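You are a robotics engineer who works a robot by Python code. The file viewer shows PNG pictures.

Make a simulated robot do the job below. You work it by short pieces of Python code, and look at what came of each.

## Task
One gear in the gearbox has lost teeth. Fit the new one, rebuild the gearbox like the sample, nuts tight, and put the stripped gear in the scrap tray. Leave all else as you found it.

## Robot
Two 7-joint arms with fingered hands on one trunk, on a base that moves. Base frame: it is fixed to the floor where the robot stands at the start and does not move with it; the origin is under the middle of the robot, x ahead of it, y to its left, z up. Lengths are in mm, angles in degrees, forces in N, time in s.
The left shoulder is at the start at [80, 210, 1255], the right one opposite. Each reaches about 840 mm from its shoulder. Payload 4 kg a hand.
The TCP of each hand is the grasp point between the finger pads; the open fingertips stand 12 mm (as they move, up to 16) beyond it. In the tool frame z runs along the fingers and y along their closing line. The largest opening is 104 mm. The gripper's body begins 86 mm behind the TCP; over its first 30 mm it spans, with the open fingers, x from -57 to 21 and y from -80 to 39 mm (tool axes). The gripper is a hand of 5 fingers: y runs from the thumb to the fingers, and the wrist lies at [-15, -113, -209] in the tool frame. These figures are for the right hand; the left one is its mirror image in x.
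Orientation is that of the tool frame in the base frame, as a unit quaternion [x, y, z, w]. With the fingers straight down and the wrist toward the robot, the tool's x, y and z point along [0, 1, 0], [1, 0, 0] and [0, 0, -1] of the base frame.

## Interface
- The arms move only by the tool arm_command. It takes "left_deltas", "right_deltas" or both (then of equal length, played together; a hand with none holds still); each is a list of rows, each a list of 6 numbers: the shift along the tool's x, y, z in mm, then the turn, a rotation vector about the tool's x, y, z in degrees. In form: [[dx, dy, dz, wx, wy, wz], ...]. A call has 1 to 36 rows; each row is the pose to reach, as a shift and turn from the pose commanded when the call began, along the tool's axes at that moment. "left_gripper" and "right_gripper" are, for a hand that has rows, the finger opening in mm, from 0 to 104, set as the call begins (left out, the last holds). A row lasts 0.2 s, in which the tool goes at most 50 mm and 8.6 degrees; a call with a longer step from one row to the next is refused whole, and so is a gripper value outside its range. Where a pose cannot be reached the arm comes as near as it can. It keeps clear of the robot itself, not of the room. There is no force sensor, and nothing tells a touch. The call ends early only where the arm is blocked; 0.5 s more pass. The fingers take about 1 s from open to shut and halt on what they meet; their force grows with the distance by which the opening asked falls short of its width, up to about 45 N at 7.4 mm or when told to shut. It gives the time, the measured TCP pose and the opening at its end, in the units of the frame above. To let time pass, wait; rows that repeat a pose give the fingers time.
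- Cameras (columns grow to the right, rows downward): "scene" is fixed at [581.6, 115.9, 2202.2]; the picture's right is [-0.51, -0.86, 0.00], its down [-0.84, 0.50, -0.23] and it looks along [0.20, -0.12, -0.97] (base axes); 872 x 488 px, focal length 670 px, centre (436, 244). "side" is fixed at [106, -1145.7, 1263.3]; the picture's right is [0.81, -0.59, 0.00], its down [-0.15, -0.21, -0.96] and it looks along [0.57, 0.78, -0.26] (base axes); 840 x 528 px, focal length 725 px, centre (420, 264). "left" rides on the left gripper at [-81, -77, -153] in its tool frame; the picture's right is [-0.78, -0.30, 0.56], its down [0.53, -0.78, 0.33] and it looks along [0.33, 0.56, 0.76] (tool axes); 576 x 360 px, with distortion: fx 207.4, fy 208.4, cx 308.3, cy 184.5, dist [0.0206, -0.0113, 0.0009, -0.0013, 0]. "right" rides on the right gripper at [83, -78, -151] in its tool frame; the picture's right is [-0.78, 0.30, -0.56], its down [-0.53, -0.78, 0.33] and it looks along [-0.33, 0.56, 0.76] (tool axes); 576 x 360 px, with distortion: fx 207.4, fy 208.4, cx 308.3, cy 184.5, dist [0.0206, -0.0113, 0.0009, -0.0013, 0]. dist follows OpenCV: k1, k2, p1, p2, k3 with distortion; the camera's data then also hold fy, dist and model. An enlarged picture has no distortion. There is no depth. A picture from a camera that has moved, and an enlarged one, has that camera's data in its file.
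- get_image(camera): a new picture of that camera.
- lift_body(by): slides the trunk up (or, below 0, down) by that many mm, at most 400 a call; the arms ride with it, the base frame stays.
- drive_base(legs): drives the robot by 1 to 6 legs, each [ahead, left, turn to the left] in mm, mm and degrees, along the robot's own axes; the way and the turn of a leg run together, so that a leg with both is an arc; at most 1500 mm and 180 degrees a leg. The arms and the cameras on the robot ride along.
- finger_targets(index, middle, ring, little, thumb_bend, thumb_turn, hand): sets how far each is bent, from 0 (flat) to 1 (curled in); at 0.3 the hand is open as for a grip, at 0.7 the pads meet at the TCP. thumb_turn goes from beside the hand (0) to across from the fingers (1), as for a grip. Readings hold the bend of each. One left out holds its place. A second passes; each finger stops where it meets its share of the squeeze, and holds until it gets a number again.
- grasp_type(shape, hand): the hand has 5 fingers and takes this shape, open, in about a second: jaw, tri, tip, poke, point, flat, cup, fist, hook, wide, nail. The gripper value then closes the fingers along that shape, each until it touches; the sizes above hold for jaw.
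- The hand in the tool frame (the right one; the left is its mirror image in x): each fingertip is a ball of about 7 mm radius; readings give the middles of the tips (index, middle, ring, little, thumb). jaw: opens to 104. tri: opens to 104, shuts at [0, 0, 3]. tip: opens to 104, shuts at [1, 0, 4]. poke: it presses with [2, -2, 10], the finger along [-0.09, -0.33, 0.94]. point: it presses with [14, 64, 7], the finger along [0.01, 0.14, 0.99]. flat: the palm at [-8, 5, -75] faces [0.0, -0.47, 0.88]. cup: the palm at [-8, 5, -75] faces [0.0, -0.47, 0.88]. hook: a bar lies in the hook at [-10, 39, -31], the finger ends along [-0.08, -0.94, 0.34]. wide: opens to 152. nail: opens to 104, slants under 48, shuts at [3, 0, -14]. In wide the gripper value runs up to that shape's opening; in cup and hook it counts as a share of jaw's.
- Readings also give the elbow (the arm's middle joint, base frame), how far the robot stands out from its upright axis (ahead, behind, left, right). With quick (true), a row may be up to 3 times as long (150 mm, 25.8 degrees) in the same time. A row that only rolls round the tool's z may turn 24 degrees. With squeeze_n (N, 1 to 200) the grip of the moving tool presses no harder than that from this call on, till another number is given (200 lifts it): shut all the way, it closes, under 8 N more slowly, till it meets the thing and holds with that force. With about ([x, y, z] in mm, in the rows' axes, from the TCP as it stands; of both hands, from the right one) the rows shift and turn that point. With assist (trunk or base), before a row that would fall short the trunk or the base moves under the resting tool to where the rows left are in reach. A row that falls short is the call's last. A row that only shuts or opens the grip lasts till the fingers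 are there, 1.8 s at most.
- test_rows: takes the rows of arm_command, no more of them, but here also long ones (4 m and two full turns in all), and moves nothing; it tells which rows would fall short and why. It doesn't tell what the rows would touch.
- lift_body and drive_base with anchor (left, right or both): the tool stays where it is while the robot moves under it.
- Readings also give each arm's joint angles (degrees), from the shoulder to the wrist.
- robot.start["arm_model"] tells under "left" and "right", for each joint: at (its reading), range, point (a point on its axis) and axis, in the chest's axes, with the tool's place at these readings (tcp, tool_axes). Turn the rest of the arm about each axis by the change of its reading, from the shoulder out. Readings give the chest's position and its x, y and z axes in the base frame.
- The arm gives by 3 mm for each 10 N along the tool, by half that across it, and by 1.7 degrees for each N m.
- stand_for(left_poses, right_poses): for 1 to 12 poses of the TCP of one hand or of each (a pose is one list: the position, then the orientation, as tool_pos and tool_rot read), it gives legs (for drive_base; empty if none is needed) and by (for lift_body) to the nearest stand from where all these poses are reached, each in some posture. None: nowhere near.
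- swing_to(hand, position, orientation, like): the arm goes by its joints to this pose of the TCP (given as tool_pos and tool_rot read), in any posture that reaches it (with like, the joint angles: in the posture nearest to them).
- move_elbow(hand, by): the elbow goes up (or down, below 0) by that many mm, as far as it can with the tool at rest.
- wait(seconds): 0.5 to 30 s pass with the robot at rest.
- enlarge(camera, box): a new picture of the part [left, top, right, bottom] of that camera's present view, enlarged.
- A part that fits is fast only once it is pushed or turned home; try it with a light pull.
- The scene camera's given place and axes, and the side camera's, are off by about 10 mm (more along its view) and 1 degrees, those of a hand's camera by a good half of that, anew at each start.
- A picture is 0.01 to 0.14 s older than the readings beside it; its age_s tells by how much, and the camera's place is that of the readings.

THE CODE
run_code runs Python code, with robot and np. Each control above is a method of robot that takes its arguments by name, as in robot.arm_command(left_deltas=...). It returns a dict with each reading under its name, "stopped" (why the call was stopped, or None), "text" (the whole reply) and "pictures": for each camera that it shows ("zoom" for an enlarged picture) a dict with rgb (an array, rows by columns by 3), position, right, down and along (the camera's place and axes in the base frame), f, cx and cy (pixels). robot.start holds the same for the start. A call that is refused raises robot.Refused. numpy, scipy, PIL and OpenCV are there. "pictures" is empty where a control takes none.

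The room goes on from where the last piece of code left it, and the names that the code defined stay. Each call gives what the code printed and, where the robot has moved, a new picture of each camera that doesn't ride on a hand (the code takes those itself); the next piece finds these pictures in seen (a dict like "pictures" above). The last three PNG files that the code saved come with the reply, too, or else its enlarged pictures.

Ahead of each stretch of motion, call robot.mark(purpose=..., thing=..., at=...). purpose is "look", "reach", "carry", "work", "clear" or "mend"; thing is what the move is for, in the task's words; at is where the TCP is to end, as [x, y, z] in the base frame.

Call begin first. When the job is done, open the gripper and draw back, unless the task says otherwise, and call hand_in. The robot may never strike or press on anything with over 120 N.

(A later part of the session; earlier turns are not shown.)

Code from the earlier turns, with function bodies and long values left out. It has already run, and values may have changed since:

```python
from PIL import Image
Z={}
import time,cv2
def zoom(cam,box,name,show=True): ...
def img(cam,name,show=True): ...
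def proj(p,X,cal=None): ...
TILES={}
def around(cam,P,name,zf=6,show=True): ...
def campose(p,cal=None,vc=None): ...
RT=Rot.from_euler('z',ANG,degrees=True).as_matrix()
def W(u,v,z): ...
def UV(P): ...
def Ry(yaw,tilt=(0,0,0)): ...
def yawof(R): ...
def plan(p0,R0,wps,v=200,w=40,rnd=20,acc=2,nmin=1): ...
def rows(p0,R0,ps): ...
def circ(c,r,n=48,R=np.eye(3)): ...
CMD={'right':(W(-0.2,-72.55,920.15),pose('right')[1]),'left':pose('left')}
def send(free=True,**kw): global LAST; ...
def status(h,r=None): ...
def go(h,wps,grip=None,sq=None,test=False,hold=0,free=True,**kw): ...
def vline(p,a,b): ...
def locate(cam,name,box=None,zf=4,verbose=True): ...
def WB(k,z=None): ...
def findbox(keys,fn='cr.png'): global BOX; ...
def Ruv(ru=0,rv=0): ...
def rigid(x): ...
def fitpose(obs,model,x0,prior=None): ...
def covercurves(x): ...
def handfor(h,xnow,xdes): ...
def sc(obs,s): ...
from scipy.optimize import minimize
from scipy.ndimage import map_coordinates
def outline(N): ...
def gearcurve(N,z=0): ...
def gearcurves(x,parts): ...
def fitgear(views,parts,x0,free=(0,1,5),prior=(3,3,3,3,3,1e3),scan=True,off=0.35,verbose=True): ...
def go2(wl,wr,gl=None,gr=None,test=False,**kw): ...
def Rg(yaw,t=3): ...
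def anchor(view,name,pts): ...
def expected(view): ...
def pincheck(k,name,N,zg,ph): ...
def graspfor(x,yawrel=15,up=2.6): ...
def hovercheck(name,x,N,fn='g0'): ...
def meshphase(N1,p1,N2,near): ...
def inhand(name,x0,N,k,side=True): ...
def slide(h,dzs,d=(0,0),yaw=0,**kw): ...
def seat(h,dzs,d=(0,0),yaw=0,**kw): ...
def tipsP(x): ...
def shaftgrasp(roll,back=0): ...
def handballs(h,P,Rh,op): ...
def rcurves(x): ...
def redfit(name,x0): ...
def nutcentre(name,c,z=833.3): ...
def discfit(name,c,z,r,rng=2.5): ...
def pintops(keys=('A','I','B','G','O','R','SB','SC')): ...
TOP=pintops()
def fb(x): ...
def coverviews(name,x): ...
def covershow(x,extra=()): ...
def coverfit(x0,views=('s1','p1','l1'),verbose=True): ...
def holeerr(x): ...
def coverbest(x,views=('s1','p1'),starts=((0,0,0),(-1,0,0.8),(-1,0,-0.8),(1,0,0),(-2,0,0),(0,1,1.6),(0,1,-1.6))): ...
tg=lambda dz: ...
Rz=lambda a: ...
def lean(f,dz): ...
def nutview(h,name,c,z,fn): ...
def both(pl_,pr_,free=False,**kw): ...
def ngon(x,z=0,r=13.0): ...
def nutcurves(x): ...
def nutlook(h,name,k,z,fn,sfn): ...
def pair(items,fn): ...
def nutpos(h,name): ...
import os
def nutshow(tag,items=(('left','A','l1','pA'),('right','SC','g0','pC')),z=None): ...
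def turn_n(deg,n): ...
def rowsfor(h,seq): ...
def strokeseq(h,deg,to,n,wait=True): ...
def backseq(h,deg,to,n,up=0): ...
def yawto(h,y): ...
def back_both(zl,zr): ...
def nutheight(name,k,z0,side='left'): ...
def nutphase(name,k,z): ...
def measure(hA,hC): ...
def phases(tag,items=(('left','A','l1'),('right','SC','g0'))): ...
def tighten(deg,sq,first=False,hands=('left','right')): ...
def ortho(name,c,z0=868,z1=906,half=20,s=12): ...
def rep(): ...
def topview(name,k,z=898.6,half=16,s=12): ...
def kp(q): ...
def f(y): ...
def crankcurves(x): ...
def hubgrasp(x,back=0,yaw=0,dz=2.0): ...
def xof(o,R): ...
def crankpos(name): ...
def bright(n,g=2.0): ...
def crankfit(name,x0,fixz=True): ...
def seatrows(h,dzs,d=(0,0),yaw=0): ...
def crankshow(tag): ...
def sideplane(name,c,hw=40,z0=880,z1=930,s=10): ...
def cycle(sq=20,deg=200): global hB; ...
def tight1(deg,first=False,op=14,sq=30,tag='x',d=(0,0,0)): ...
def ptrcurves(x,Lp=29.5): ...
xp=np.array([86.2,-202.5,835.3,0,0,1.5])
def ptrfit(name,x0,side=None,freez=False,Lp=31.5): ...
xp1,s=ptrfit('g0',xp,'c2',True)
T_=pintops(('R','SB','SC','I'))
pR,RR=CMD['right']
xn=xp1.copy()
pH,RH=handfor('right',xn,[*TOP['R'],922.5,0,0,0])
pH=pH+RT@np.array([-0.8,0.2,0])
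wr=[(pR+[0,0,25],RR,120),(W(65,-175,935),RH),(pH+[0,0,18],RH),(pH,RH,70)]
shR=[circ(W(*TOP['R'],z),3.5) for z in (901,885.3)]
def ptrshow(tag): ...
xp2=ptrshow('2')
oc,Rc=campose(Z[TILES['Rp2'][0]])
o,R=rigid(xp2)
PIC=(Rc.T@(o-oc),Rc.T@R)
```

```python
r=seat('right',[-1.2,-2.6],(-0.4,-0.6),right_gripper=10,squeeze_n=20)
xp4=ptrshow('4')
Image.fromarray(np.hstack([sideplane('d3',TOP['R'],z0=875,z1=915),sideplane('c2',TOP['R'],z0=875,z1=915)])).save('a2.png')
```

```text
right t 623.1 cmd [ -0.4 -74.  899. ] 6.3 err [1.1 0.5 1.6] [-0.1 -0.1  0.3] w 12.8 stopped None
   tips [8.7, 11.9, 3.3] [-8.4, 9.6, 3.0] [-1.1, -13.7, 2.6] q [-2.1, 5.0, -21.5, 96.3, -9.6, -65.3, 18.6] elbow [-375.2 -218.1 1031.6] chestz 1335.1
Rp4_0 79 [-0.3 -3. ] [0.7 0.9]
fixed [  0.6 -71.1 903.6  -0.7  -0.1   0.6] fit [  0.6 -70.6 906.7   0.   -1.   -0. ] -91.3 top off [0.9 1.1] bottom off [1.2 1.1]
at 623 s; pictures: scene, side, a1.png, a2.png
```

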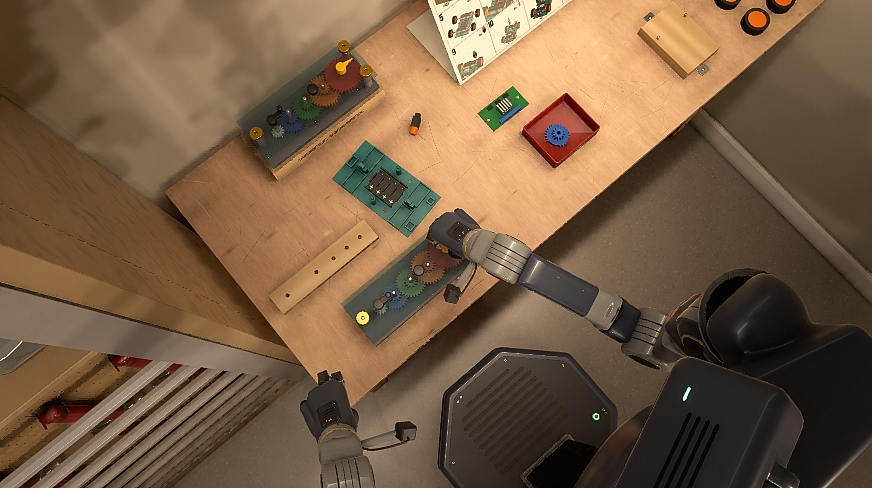

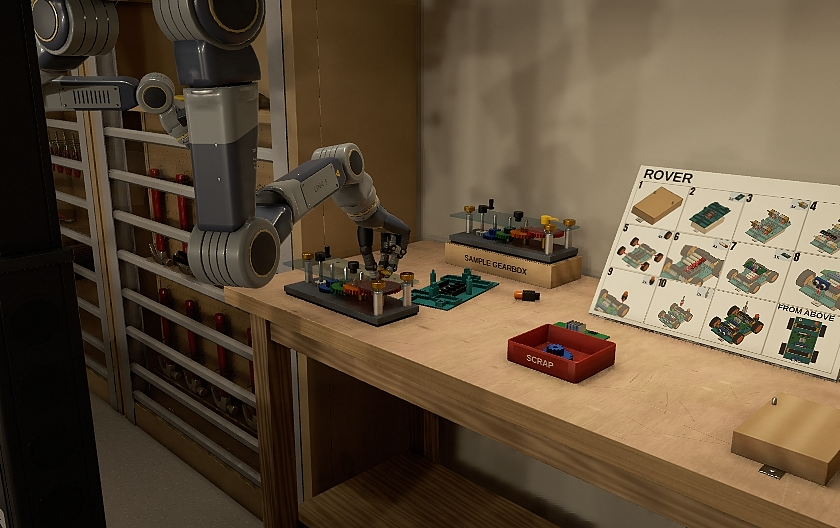

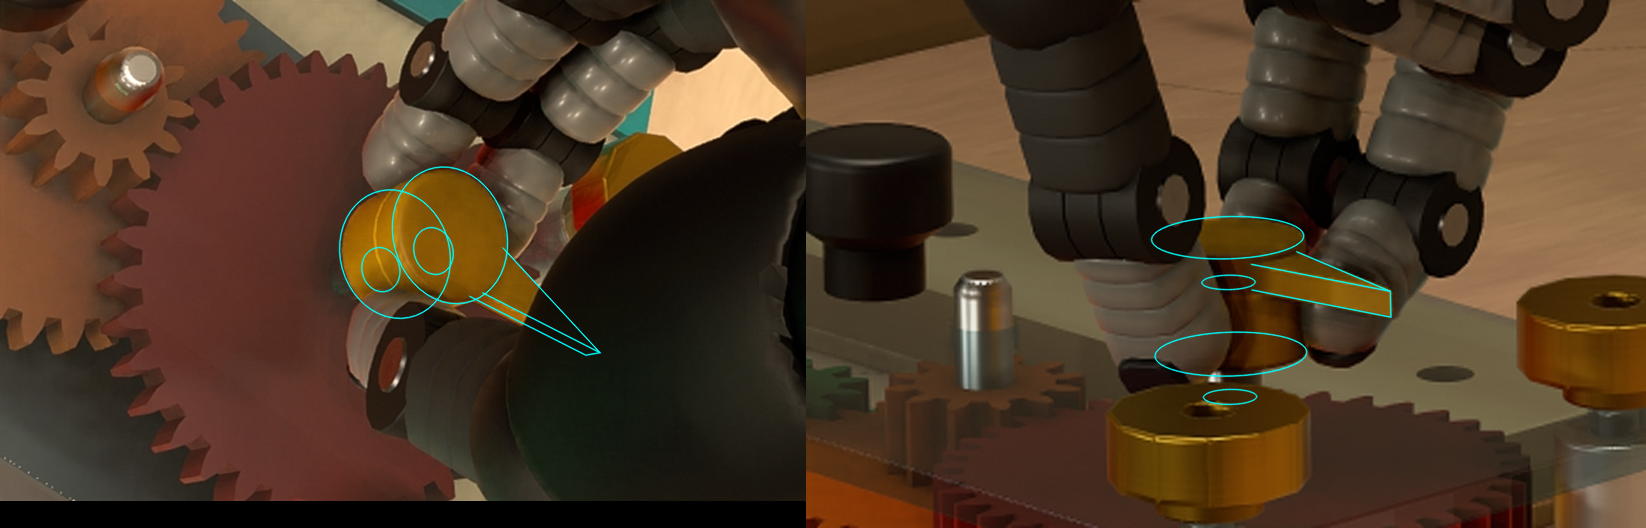

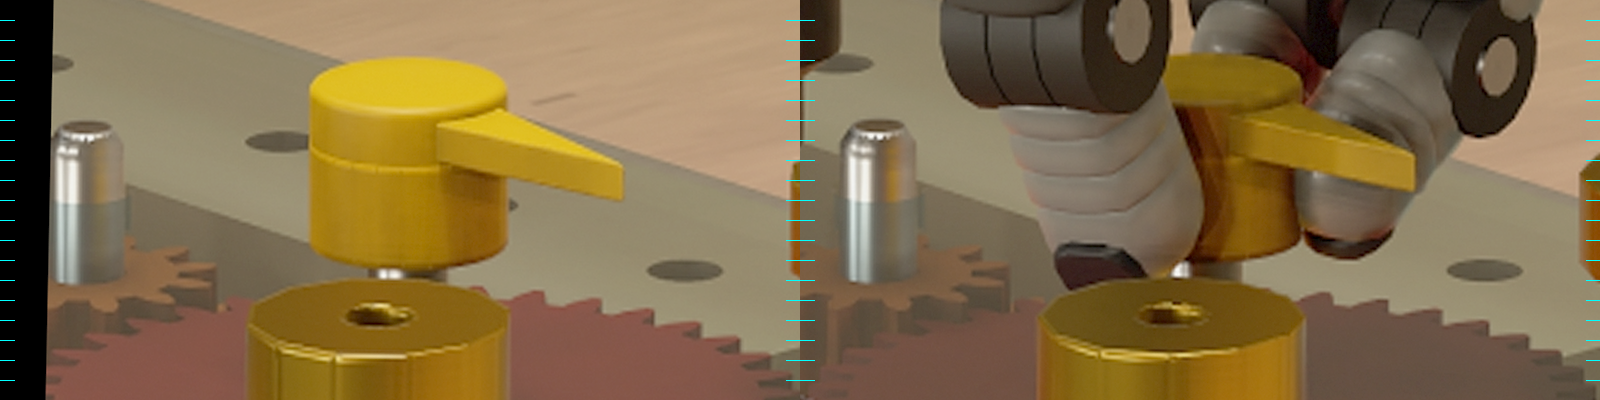

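```python
around('side',W(*TOP['R'],875),'p0',10,False)
robot.mark(purpose='work',thing='light pull to try the pointer',at=[float(v) for v in CMD['right'][0]+[0,0,4]])
r=seat('right',[2,4.2],(-0.3,-0.3))
around('side',W(*TOP['R'],875),'p1',10,False)
Image.fromarray(np.hstack([sideplane('p0',TOP['R'],hw=50,z0=850,z1=915,s=8),sideplane('p1',TOP['R'],hw=50,z0=850,z1=915,s=8)])).save('a2.png')
```

```text
right t 624.0 cmd [ -0.7 -74.3 903.2] 6.3 err [ 1.   0.5 -0.4] [-0.1  0.   0.3] w 11.5 stopped None
   tips [9.3, 13.3, 3.4] [-8.8, 11.0, 3.2] [-0.2, -14.2, 2.8] q [-2.1, 4.7, -21.5, 96.9, -9.7, -65.8, 18.4] elbow [-378.5 -220.  1032.1] chestz 1333.5
at 624 s; pictures: scene, side, a2.png
```

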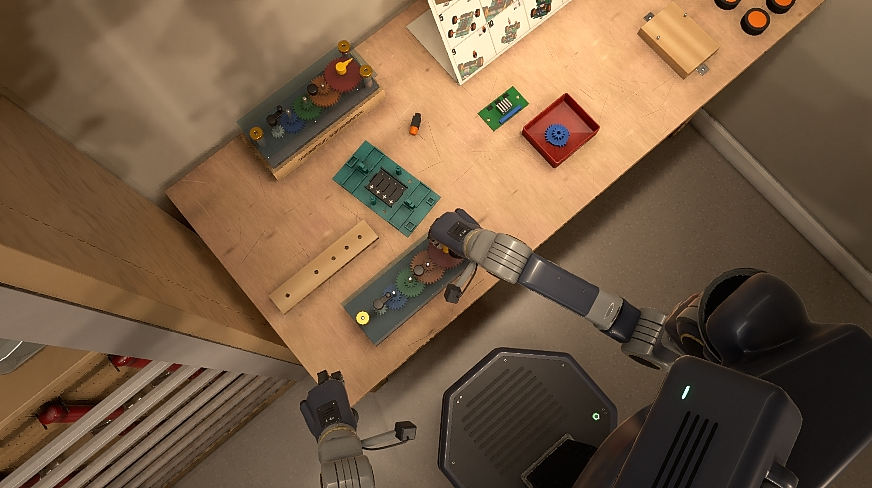

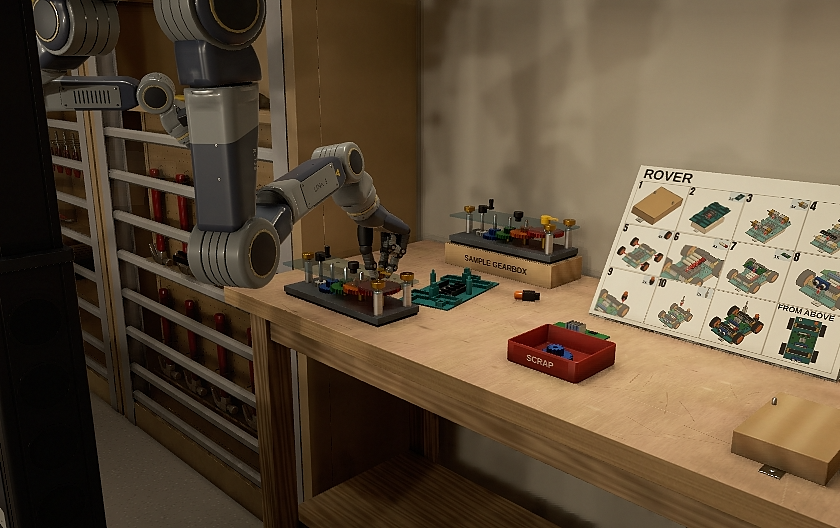

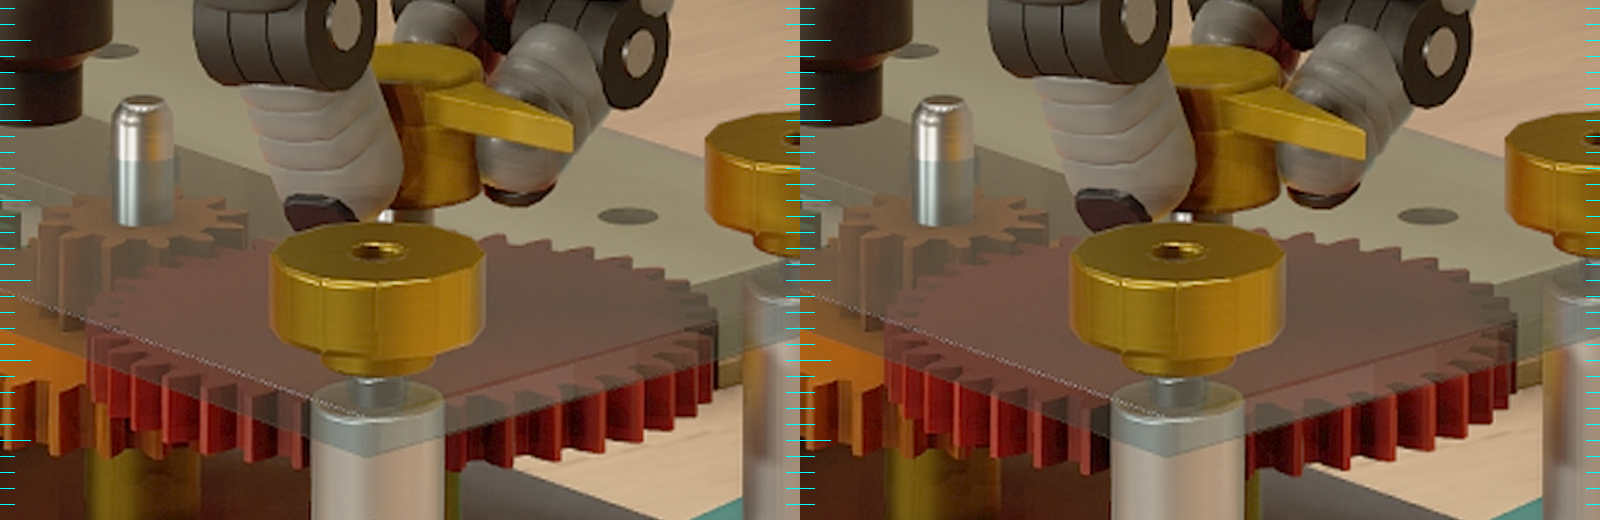

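```python
r=seat('right',[1.5,3.0],(0.2,0.2))
around('side',W(*TOP['R'],875),'p2',10,False)
Image.fromarray(np.hstack([sideplane('p1',TOP['R'],hw=50,z0=850,z1=915,s=8),sideplane('p2',TOP['R'],hw=50,z0=850,z1=915,s=8)])).save('a2.png')
```

```text
right t 624.9 cmd [ -0.5 -74.1 906.2] 6.3 err [ 0.9 -0.  -1.4] [-0.1  0.   0.3] w 12.7 stopped None
   tips [9.3, 13.3, 3.4] [-8.2, 9.9, 3.4] [-0.2, -14.2, 2.8] q [-2.1, 5.0, -21.5, 97.2, -9.5, -66.4, 18.4] elbow [-381.  -219.  1031.7] chestz 1333.6
at 625 s; pictures: scene, side, a2.png
```

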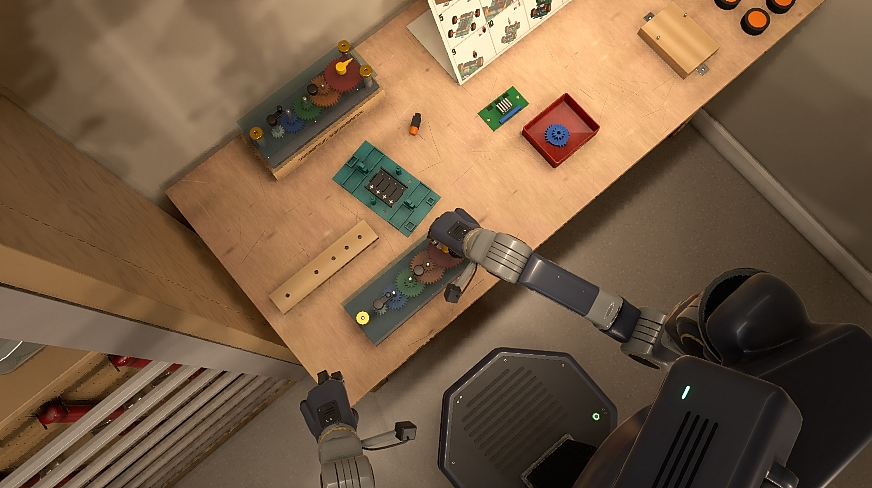

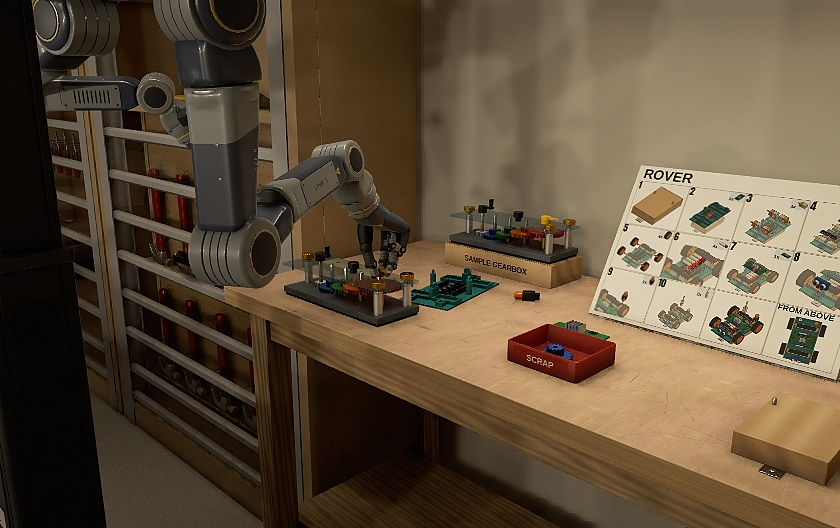

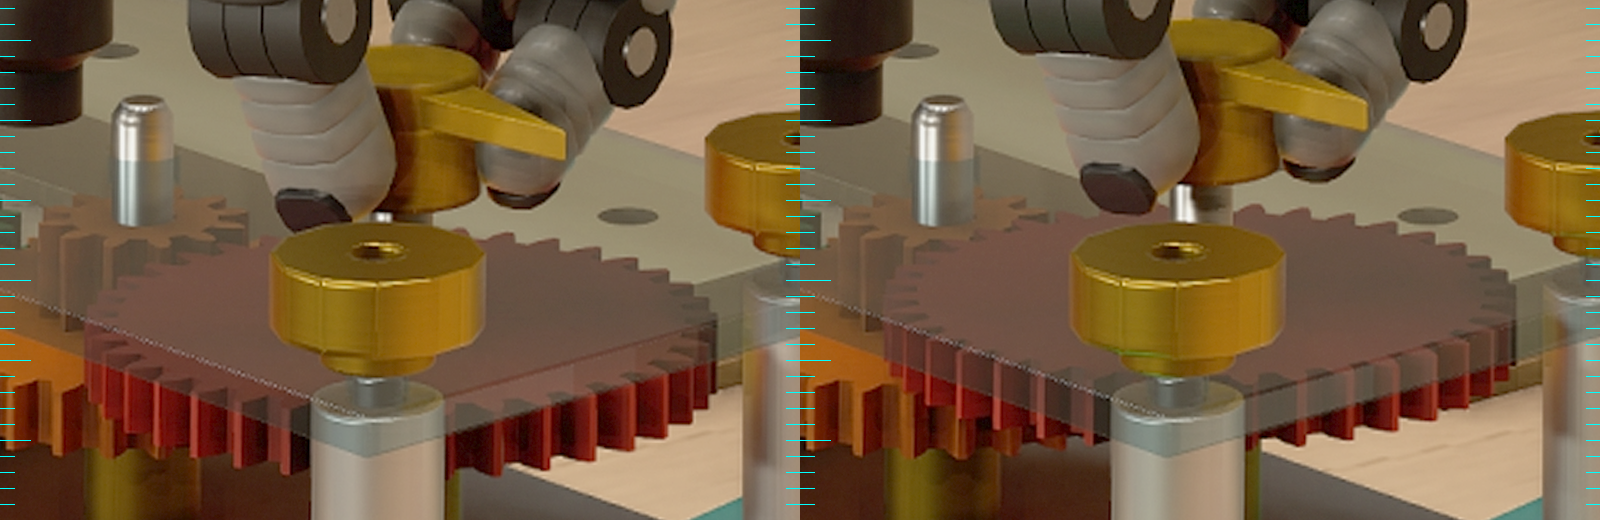

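```python
robot.mark(purpose='work',thing='set pointer and output shaft back down',at=[float(v) for v in CMD['right'][0]+[0,0,-4.5]])
r=seat('right',[-2.2,-4.5],(0,0))
pR,RR=CMD['right']; pE=W(-70,-250,1020)
wr=[(pR+[0,0,45],RR,150),(W(-20,-130,995),Ry(10)),(pE,Ry(15))]
ps=[(pR,RR)]+plan(pR,RR,wr,v=220); rw=rows(pR,RR,ps); t=robot.test_rows(right_deltas=rw)['text']; print(len(rw),t)
if t.startswith('every'):
    robot.mark(purpose='clear',thing='pointer',at=[float(v) for v in pE])
    r=send(right_deltas=rw,right_gripper=42,squeeze_n=20); status('right')
around('side',W(0,20,870),'s2',5)
around('side',W(*TOP['R'],885),'p2',10,False)
Image.fromarray(np.hstack([sideplane('d3',TOP['R'],hw=50,z0=850,z1=915,s=8),sideplane('p2',TOP['R'],hw=50,z0=850,z1=915,s=8)])).save('a2.png')
```

```text
right t 625.9 cmd [ -0.5 -74.1 901.7] 6.3 err [-1.  -0.5 -1. ] [-0.1 -0.1  0.3] w 11.9 stopped None
   tips [8.4, 13.5, 4.3] [-8.1, 10.0, 4.0] [-0.2, -14.2, 2.8] q [-2.1, 4.7, -21.5, 96.7, -9.7, -65.6, 18.5] elbow [-378.5 -218.8 1036.8] chestz 1333.7
9 every row is in reach
right fingertips at the last pose, as now bent (base frame): [[774.0, -246.0, 1015.0], [779.0, -263.0, 1015.0], [772.0, -283.0, 1084.0], [776.0, -295.0, 1090.0], [753.0, -264.0, 1016.0]]
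right t 629.2 cmd [ -70.1 -250.3 1020. ] 15.0 err [-0.4 -1.2  0. ] [ 0.2  0.2 -0. ] w 43.5 stopped None
   tips [7.9, 28.5, 3.9] [-7.9, 28.2, 2.8] [-1.0, -29.5, 2.9] q [21.7, 3.1, 0.1, 123.9, 21.5, -95.4, -28.6] elbow [-386.2 -212.1 1034.7] chestz 1333.6
at 629 s; pictures: scene, side, s2.png, a2.png
```

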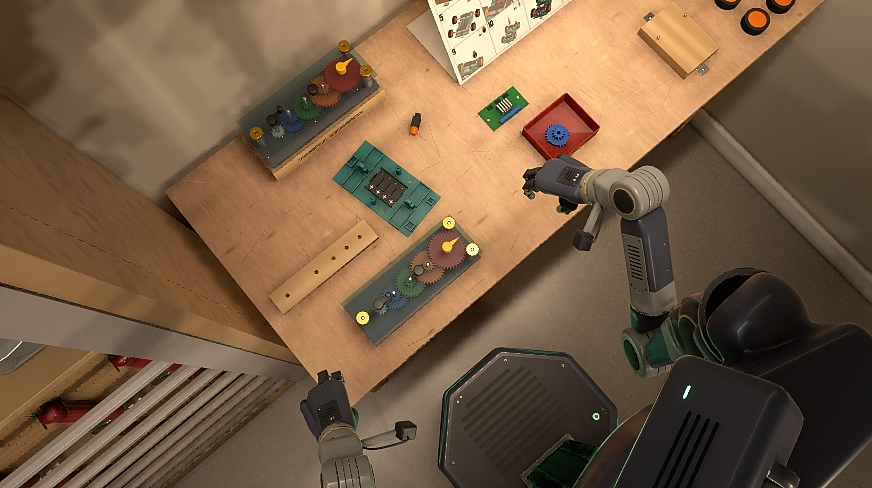

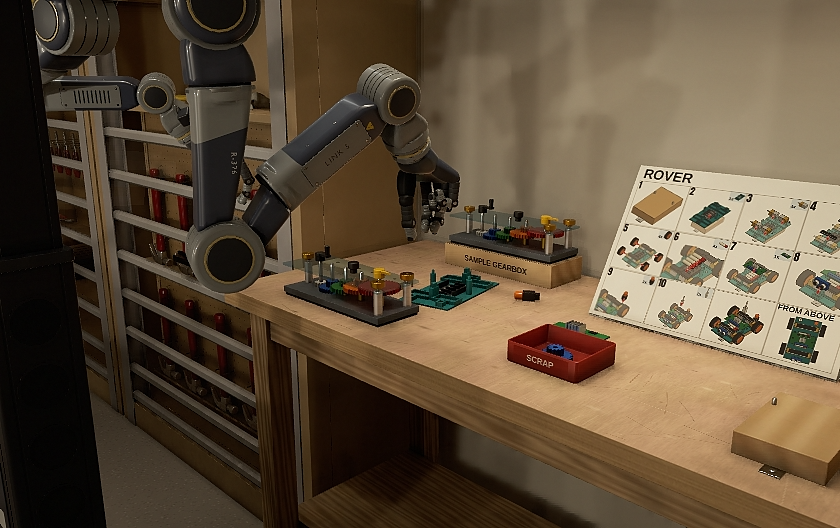

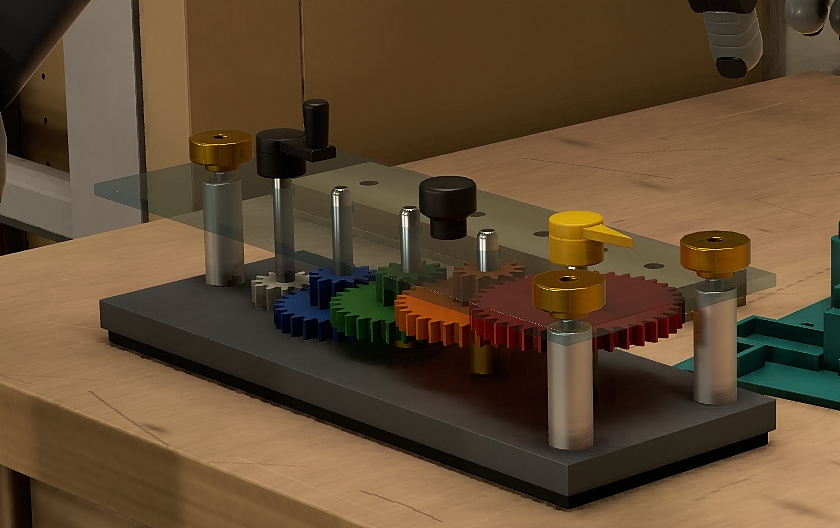

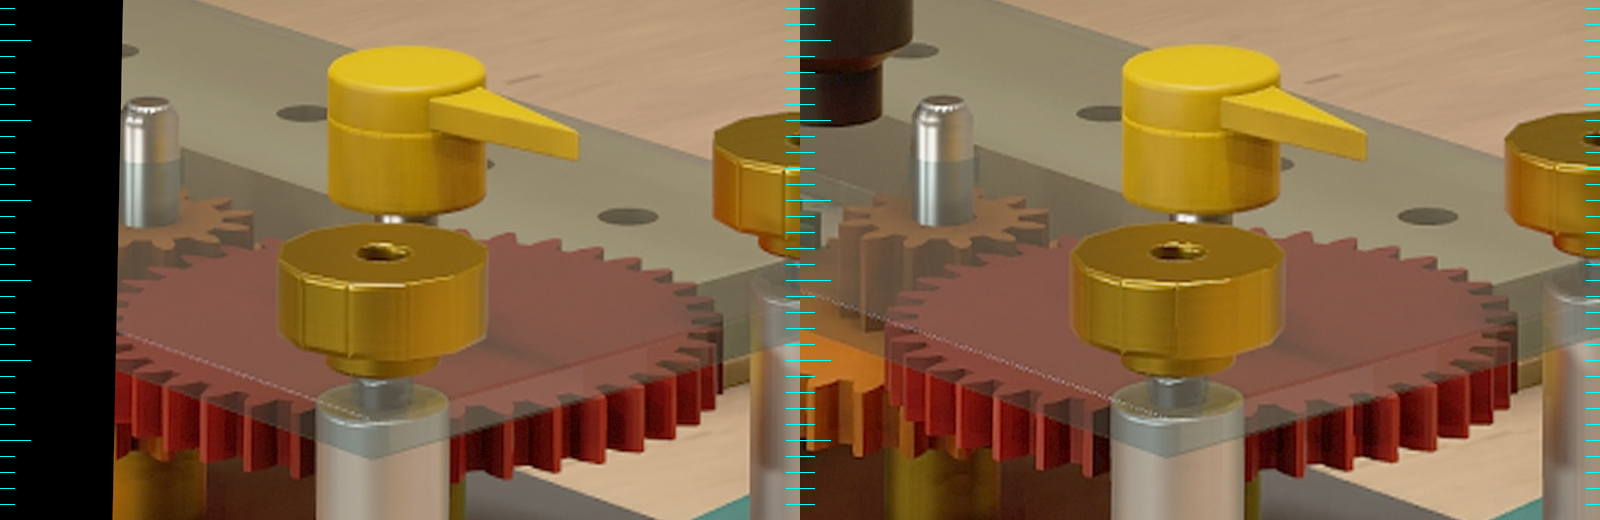

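```python
p0=robot.start['pictures']; img('scene','s0',False); img('side','s1',False)
Image.fromarray(np.vstack([p0['scene']['rgb'],Z['s0']['rgb']]).astype(np.uint8)).save('a1.png')
zoom('scene',[325,205,505,355],'e1',False); zoom('scene',[222,30,402,180],'e2',False)
Image.fromarray(np.hstack([Z['e1']['rgb'],Z['e2']['rgb']]).astype(np.uint8)).save('a2.png')
zoom('side',[440,185,590,280],'e3',False); zoom('side',[275,235,425,330],'e4',False); zoom('scene',[510,85,610,175],'e5',False)
a=np.hstack([Z['e4']['rgb'],Z['e3']['rgb']]); b=Z['e5']['rgb']; b=np.pad(b,((0,0),(0,a.shape[1]-b.shape[1]),(0,0)))
Image.fromarray(np.vstack([a,b]).astype(np.uint8)).save('a3.png')
for k in ('A','SB','SC'):
    around('side',W(*TOP[k],895),'pC',16,False); print(k,nutheight('pC',k,899.7),'orig',nutheight('d1' if k=='A' else 'd3',k,899.7))
```

```text
A 899.95 orig 900.15
SB 899.65 orig 899.75
SC 899.65 orig 899.85
at 629 s; pictures: a1.png, a2.png, a3.png
```

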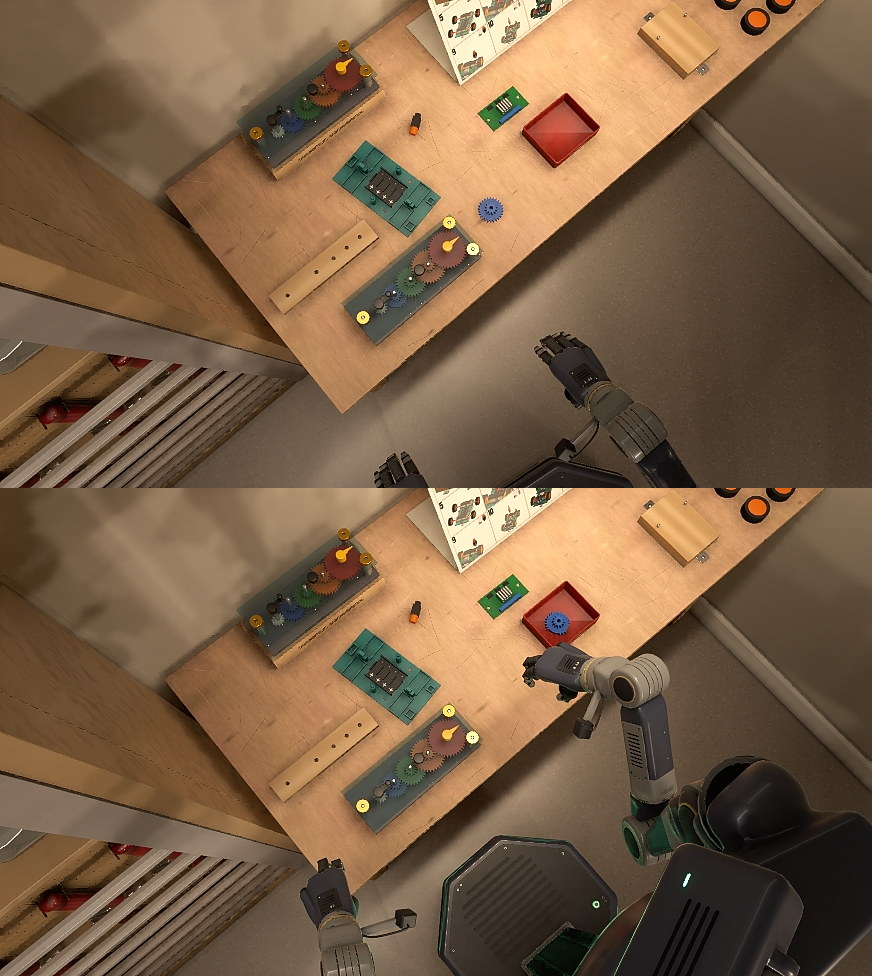

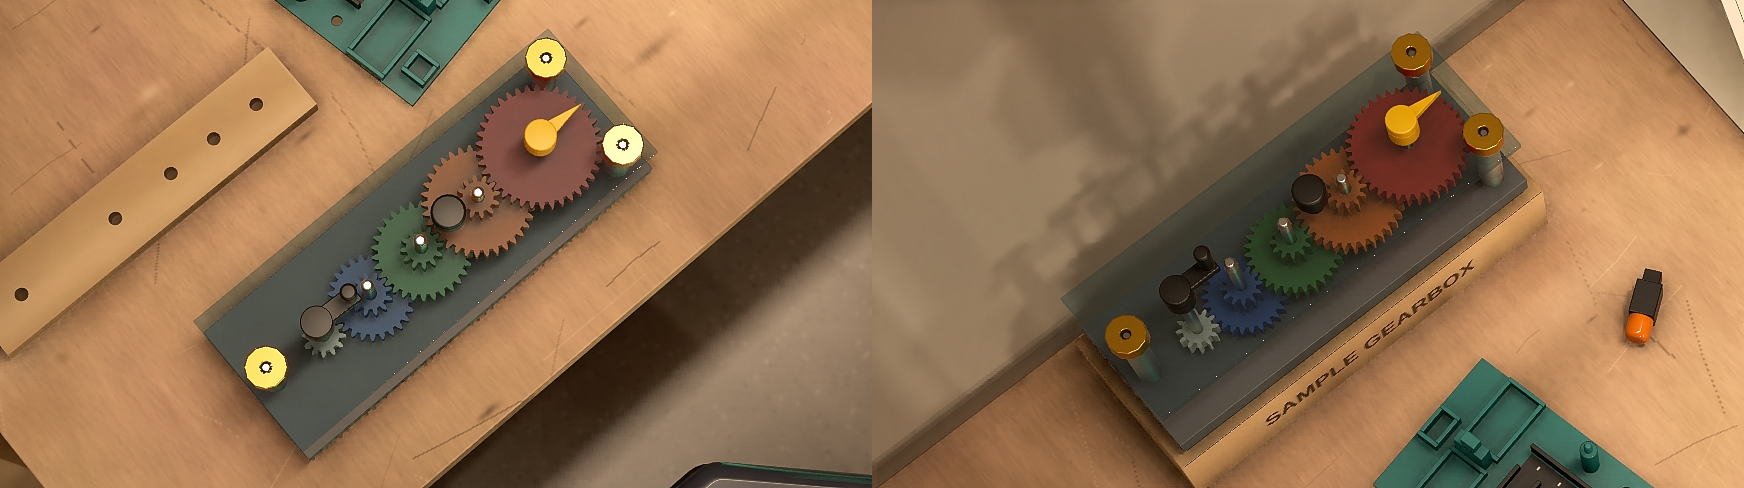

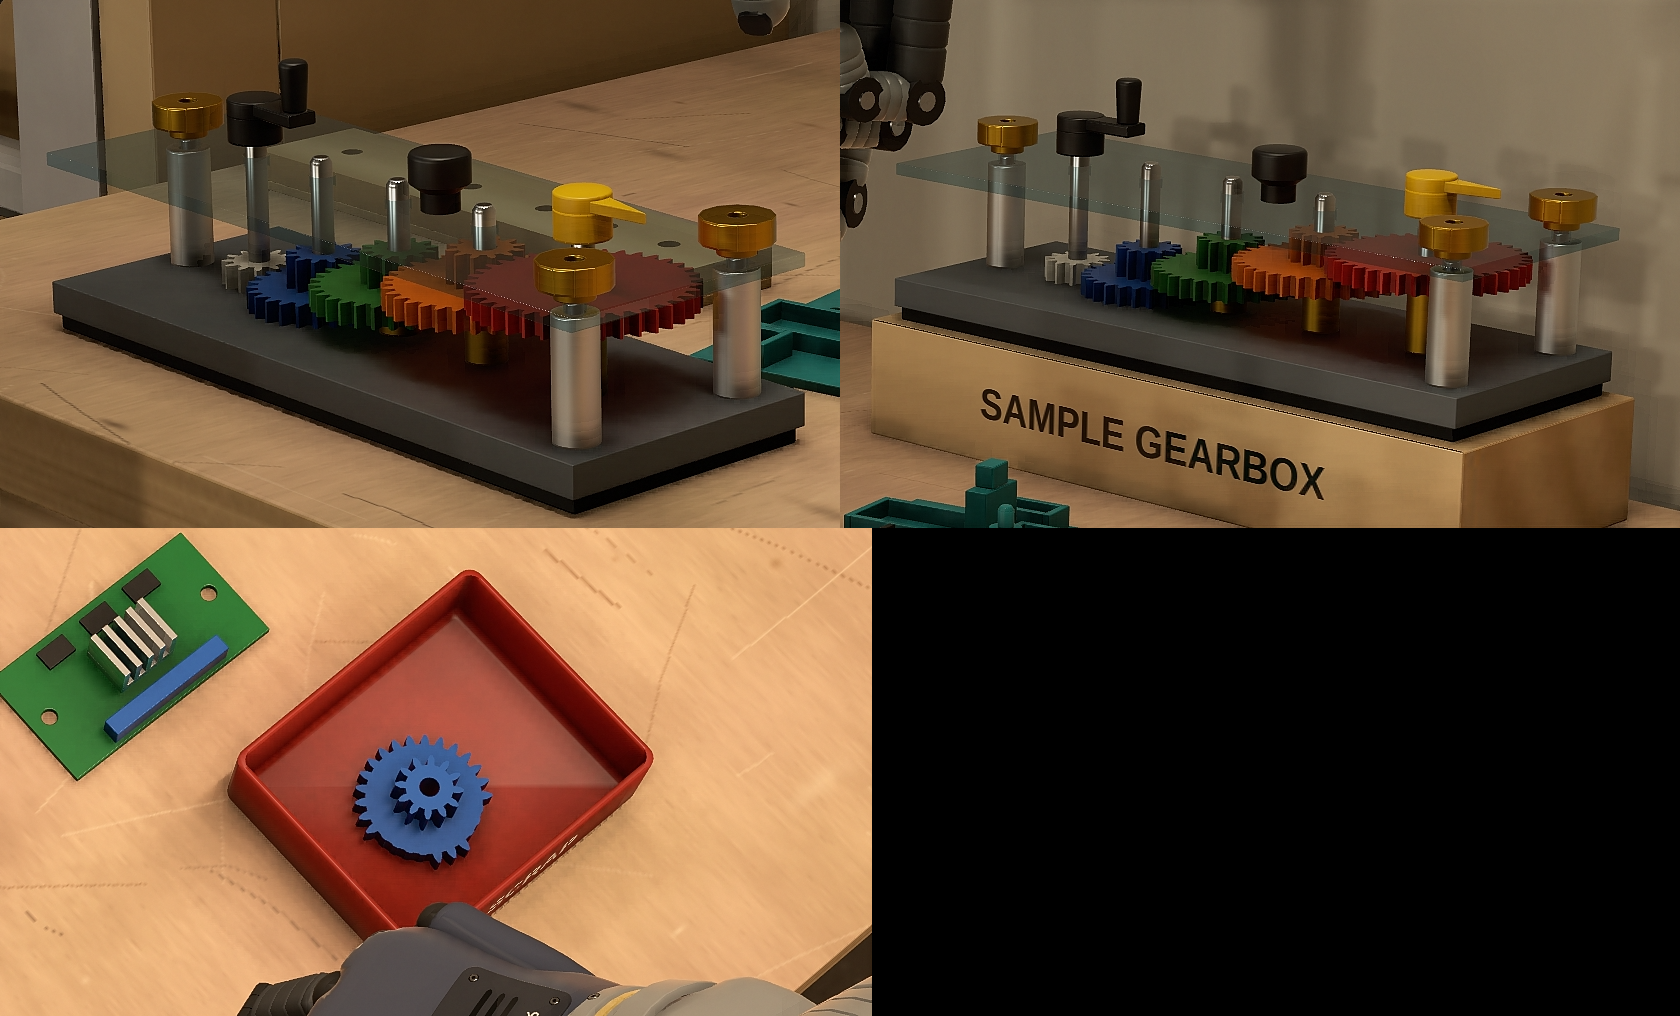

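```python
def rect(name,c,hw=20,z0=865,z1=905,s=20):
    p=Z[name]; o,_=campose(p); C=W(*c,0); d=(C-o); d[2]=0; d/=np.linalg.norm(d); rt=np.array([d[1],-d[0],0])
    X,Y=np.meshgrid(np.arange(-hw,hw,1/s),np.arange(z1,z0,-1/s)); P=C+X.ravel()[:,None]*rt+Y.ravel()[:,None]*np.array([0,0,1.]); uv=proj(p,P)
    return cv2.remap(np.ascontiguousarray(p['rgb']).astype(np.float32),(uv[:,0]-.5).reshape(X.shape).astype(np.float32),(uv[:,1]-.5).reshape(X.shape).astype(np.float32),cv2.INTER_CUBIC)
from scipy.ndimage import shift as ndshift
def off(a,b,box,s=20,hw=20,z1=905):
    x0,x1,za,zb=box; sl=(slice(int((z1-zb)*s),int((z1-za)*s)),slice(int((x0+hw)*s),int((x1+hw)*s)))
    f=lambda im:cv2.GaussianBlur(np.log(im.clip(0)+12),(0,0),2.5)
    A,B=f(a),f(b); G=lambda I:np.concatenate([cv2.Sobel(I,cv2.CV_32F,0,1),0.5*cv2.Sobel(I,cv2.CV_32F,1,0)],2); A,B=G(A),G(B)
    def c(d):
        Bs=cv2.warpAffine(B[...,:3],np.float32([[1,0,-d[0]],[0,1,-d[1]]]),B.shape[1::-1],flags=cv2.INTER_CUBIC); Bt=cv2.warpAffine(B[...,3:],np.float32([[1,0,-d[0]],[0,1,-d[1]]]),B.shape[1::-1],flags=cv2.INTER_CUBIC)
        u=A[sl].ravel(); v=np.concatenate([Bs,Bt],2)[sl].ravel(); return -(u@v)/np.linalg.norm(u)/np.linalg.norm(v)
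    d0=min(([x,y] for x in range(-30,11,4) for y in range(-12,13,3)),key=c)
    r=minimize(c,d0,method='Nelder-Mead',options=dict(initial_simplex=np.array(d0)+np.array([[0,0],[2,0],[0,2.]]))); return np.round([r.x[0]/s,-r.x[1]/s,-r.fun],3).tolist()
ims=[]
for k,o_ in (('A','d1'),('SB','d3'),('SC','d3')):
    around('side',W(*TOP[k],890),'pC',12,False); a,b=rect(o_,TOP[k]),rect('pC',TOP[k])
    print(k,'post top',off(a,b,(-10,10,876.5,881.5)),'nut collar',off(a,b,(-8,8,882.7,885)),'nut top hole',off(a,b,(-6,6,896.8,900.8)),'nut back rim',off(a,b,(-13,13,900,903.5)))
    ims.append(np.vstack([a,b]))
Image.fromarray(cv2.resize((255*(np.hstack(ims).clip(0,255)/255)**(1/1.6)).astype(np.uint8),None,fx=0.6,fy=0.6)).save('a1.png')
```

```text
A post top [-1.152, 0.168, 0.72] nut collar [-0.75, 0.07, 0.914] nut top hole [-0.845, 0.054, 0.849] nut back rim [-0.952, 0.084, 0.858]
SB post top [-0.602, 0.29, 0.749] nut collar [-0.689, 0.151, 0.944] nut top hole [-0.746, 0.107, 0.75] nut back rim [-0.653, 0.143, 0.926]
SC post top [-0.847, 0.179, 0.865] nut collar [-0.736, 0.145, 0.949] nut top hole [-0.703, 0.144, 0.903] nut back rim [-0.697, 0.108, 0.913]
at 629 s; pictures: a1.png
```

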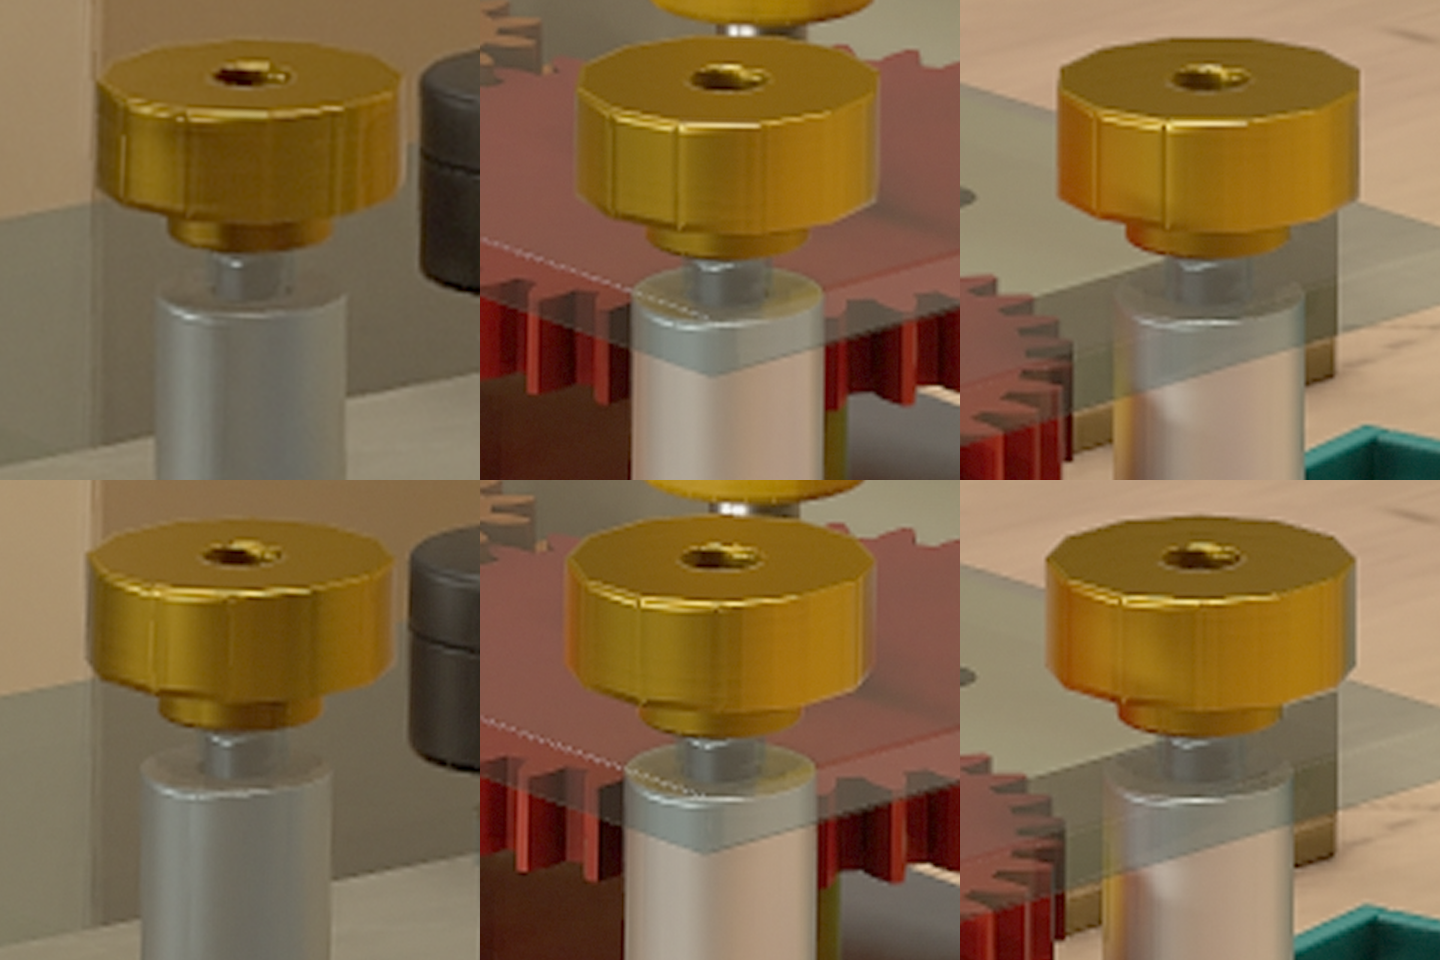

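Request:
hand_in()

```text
Handed in.
```

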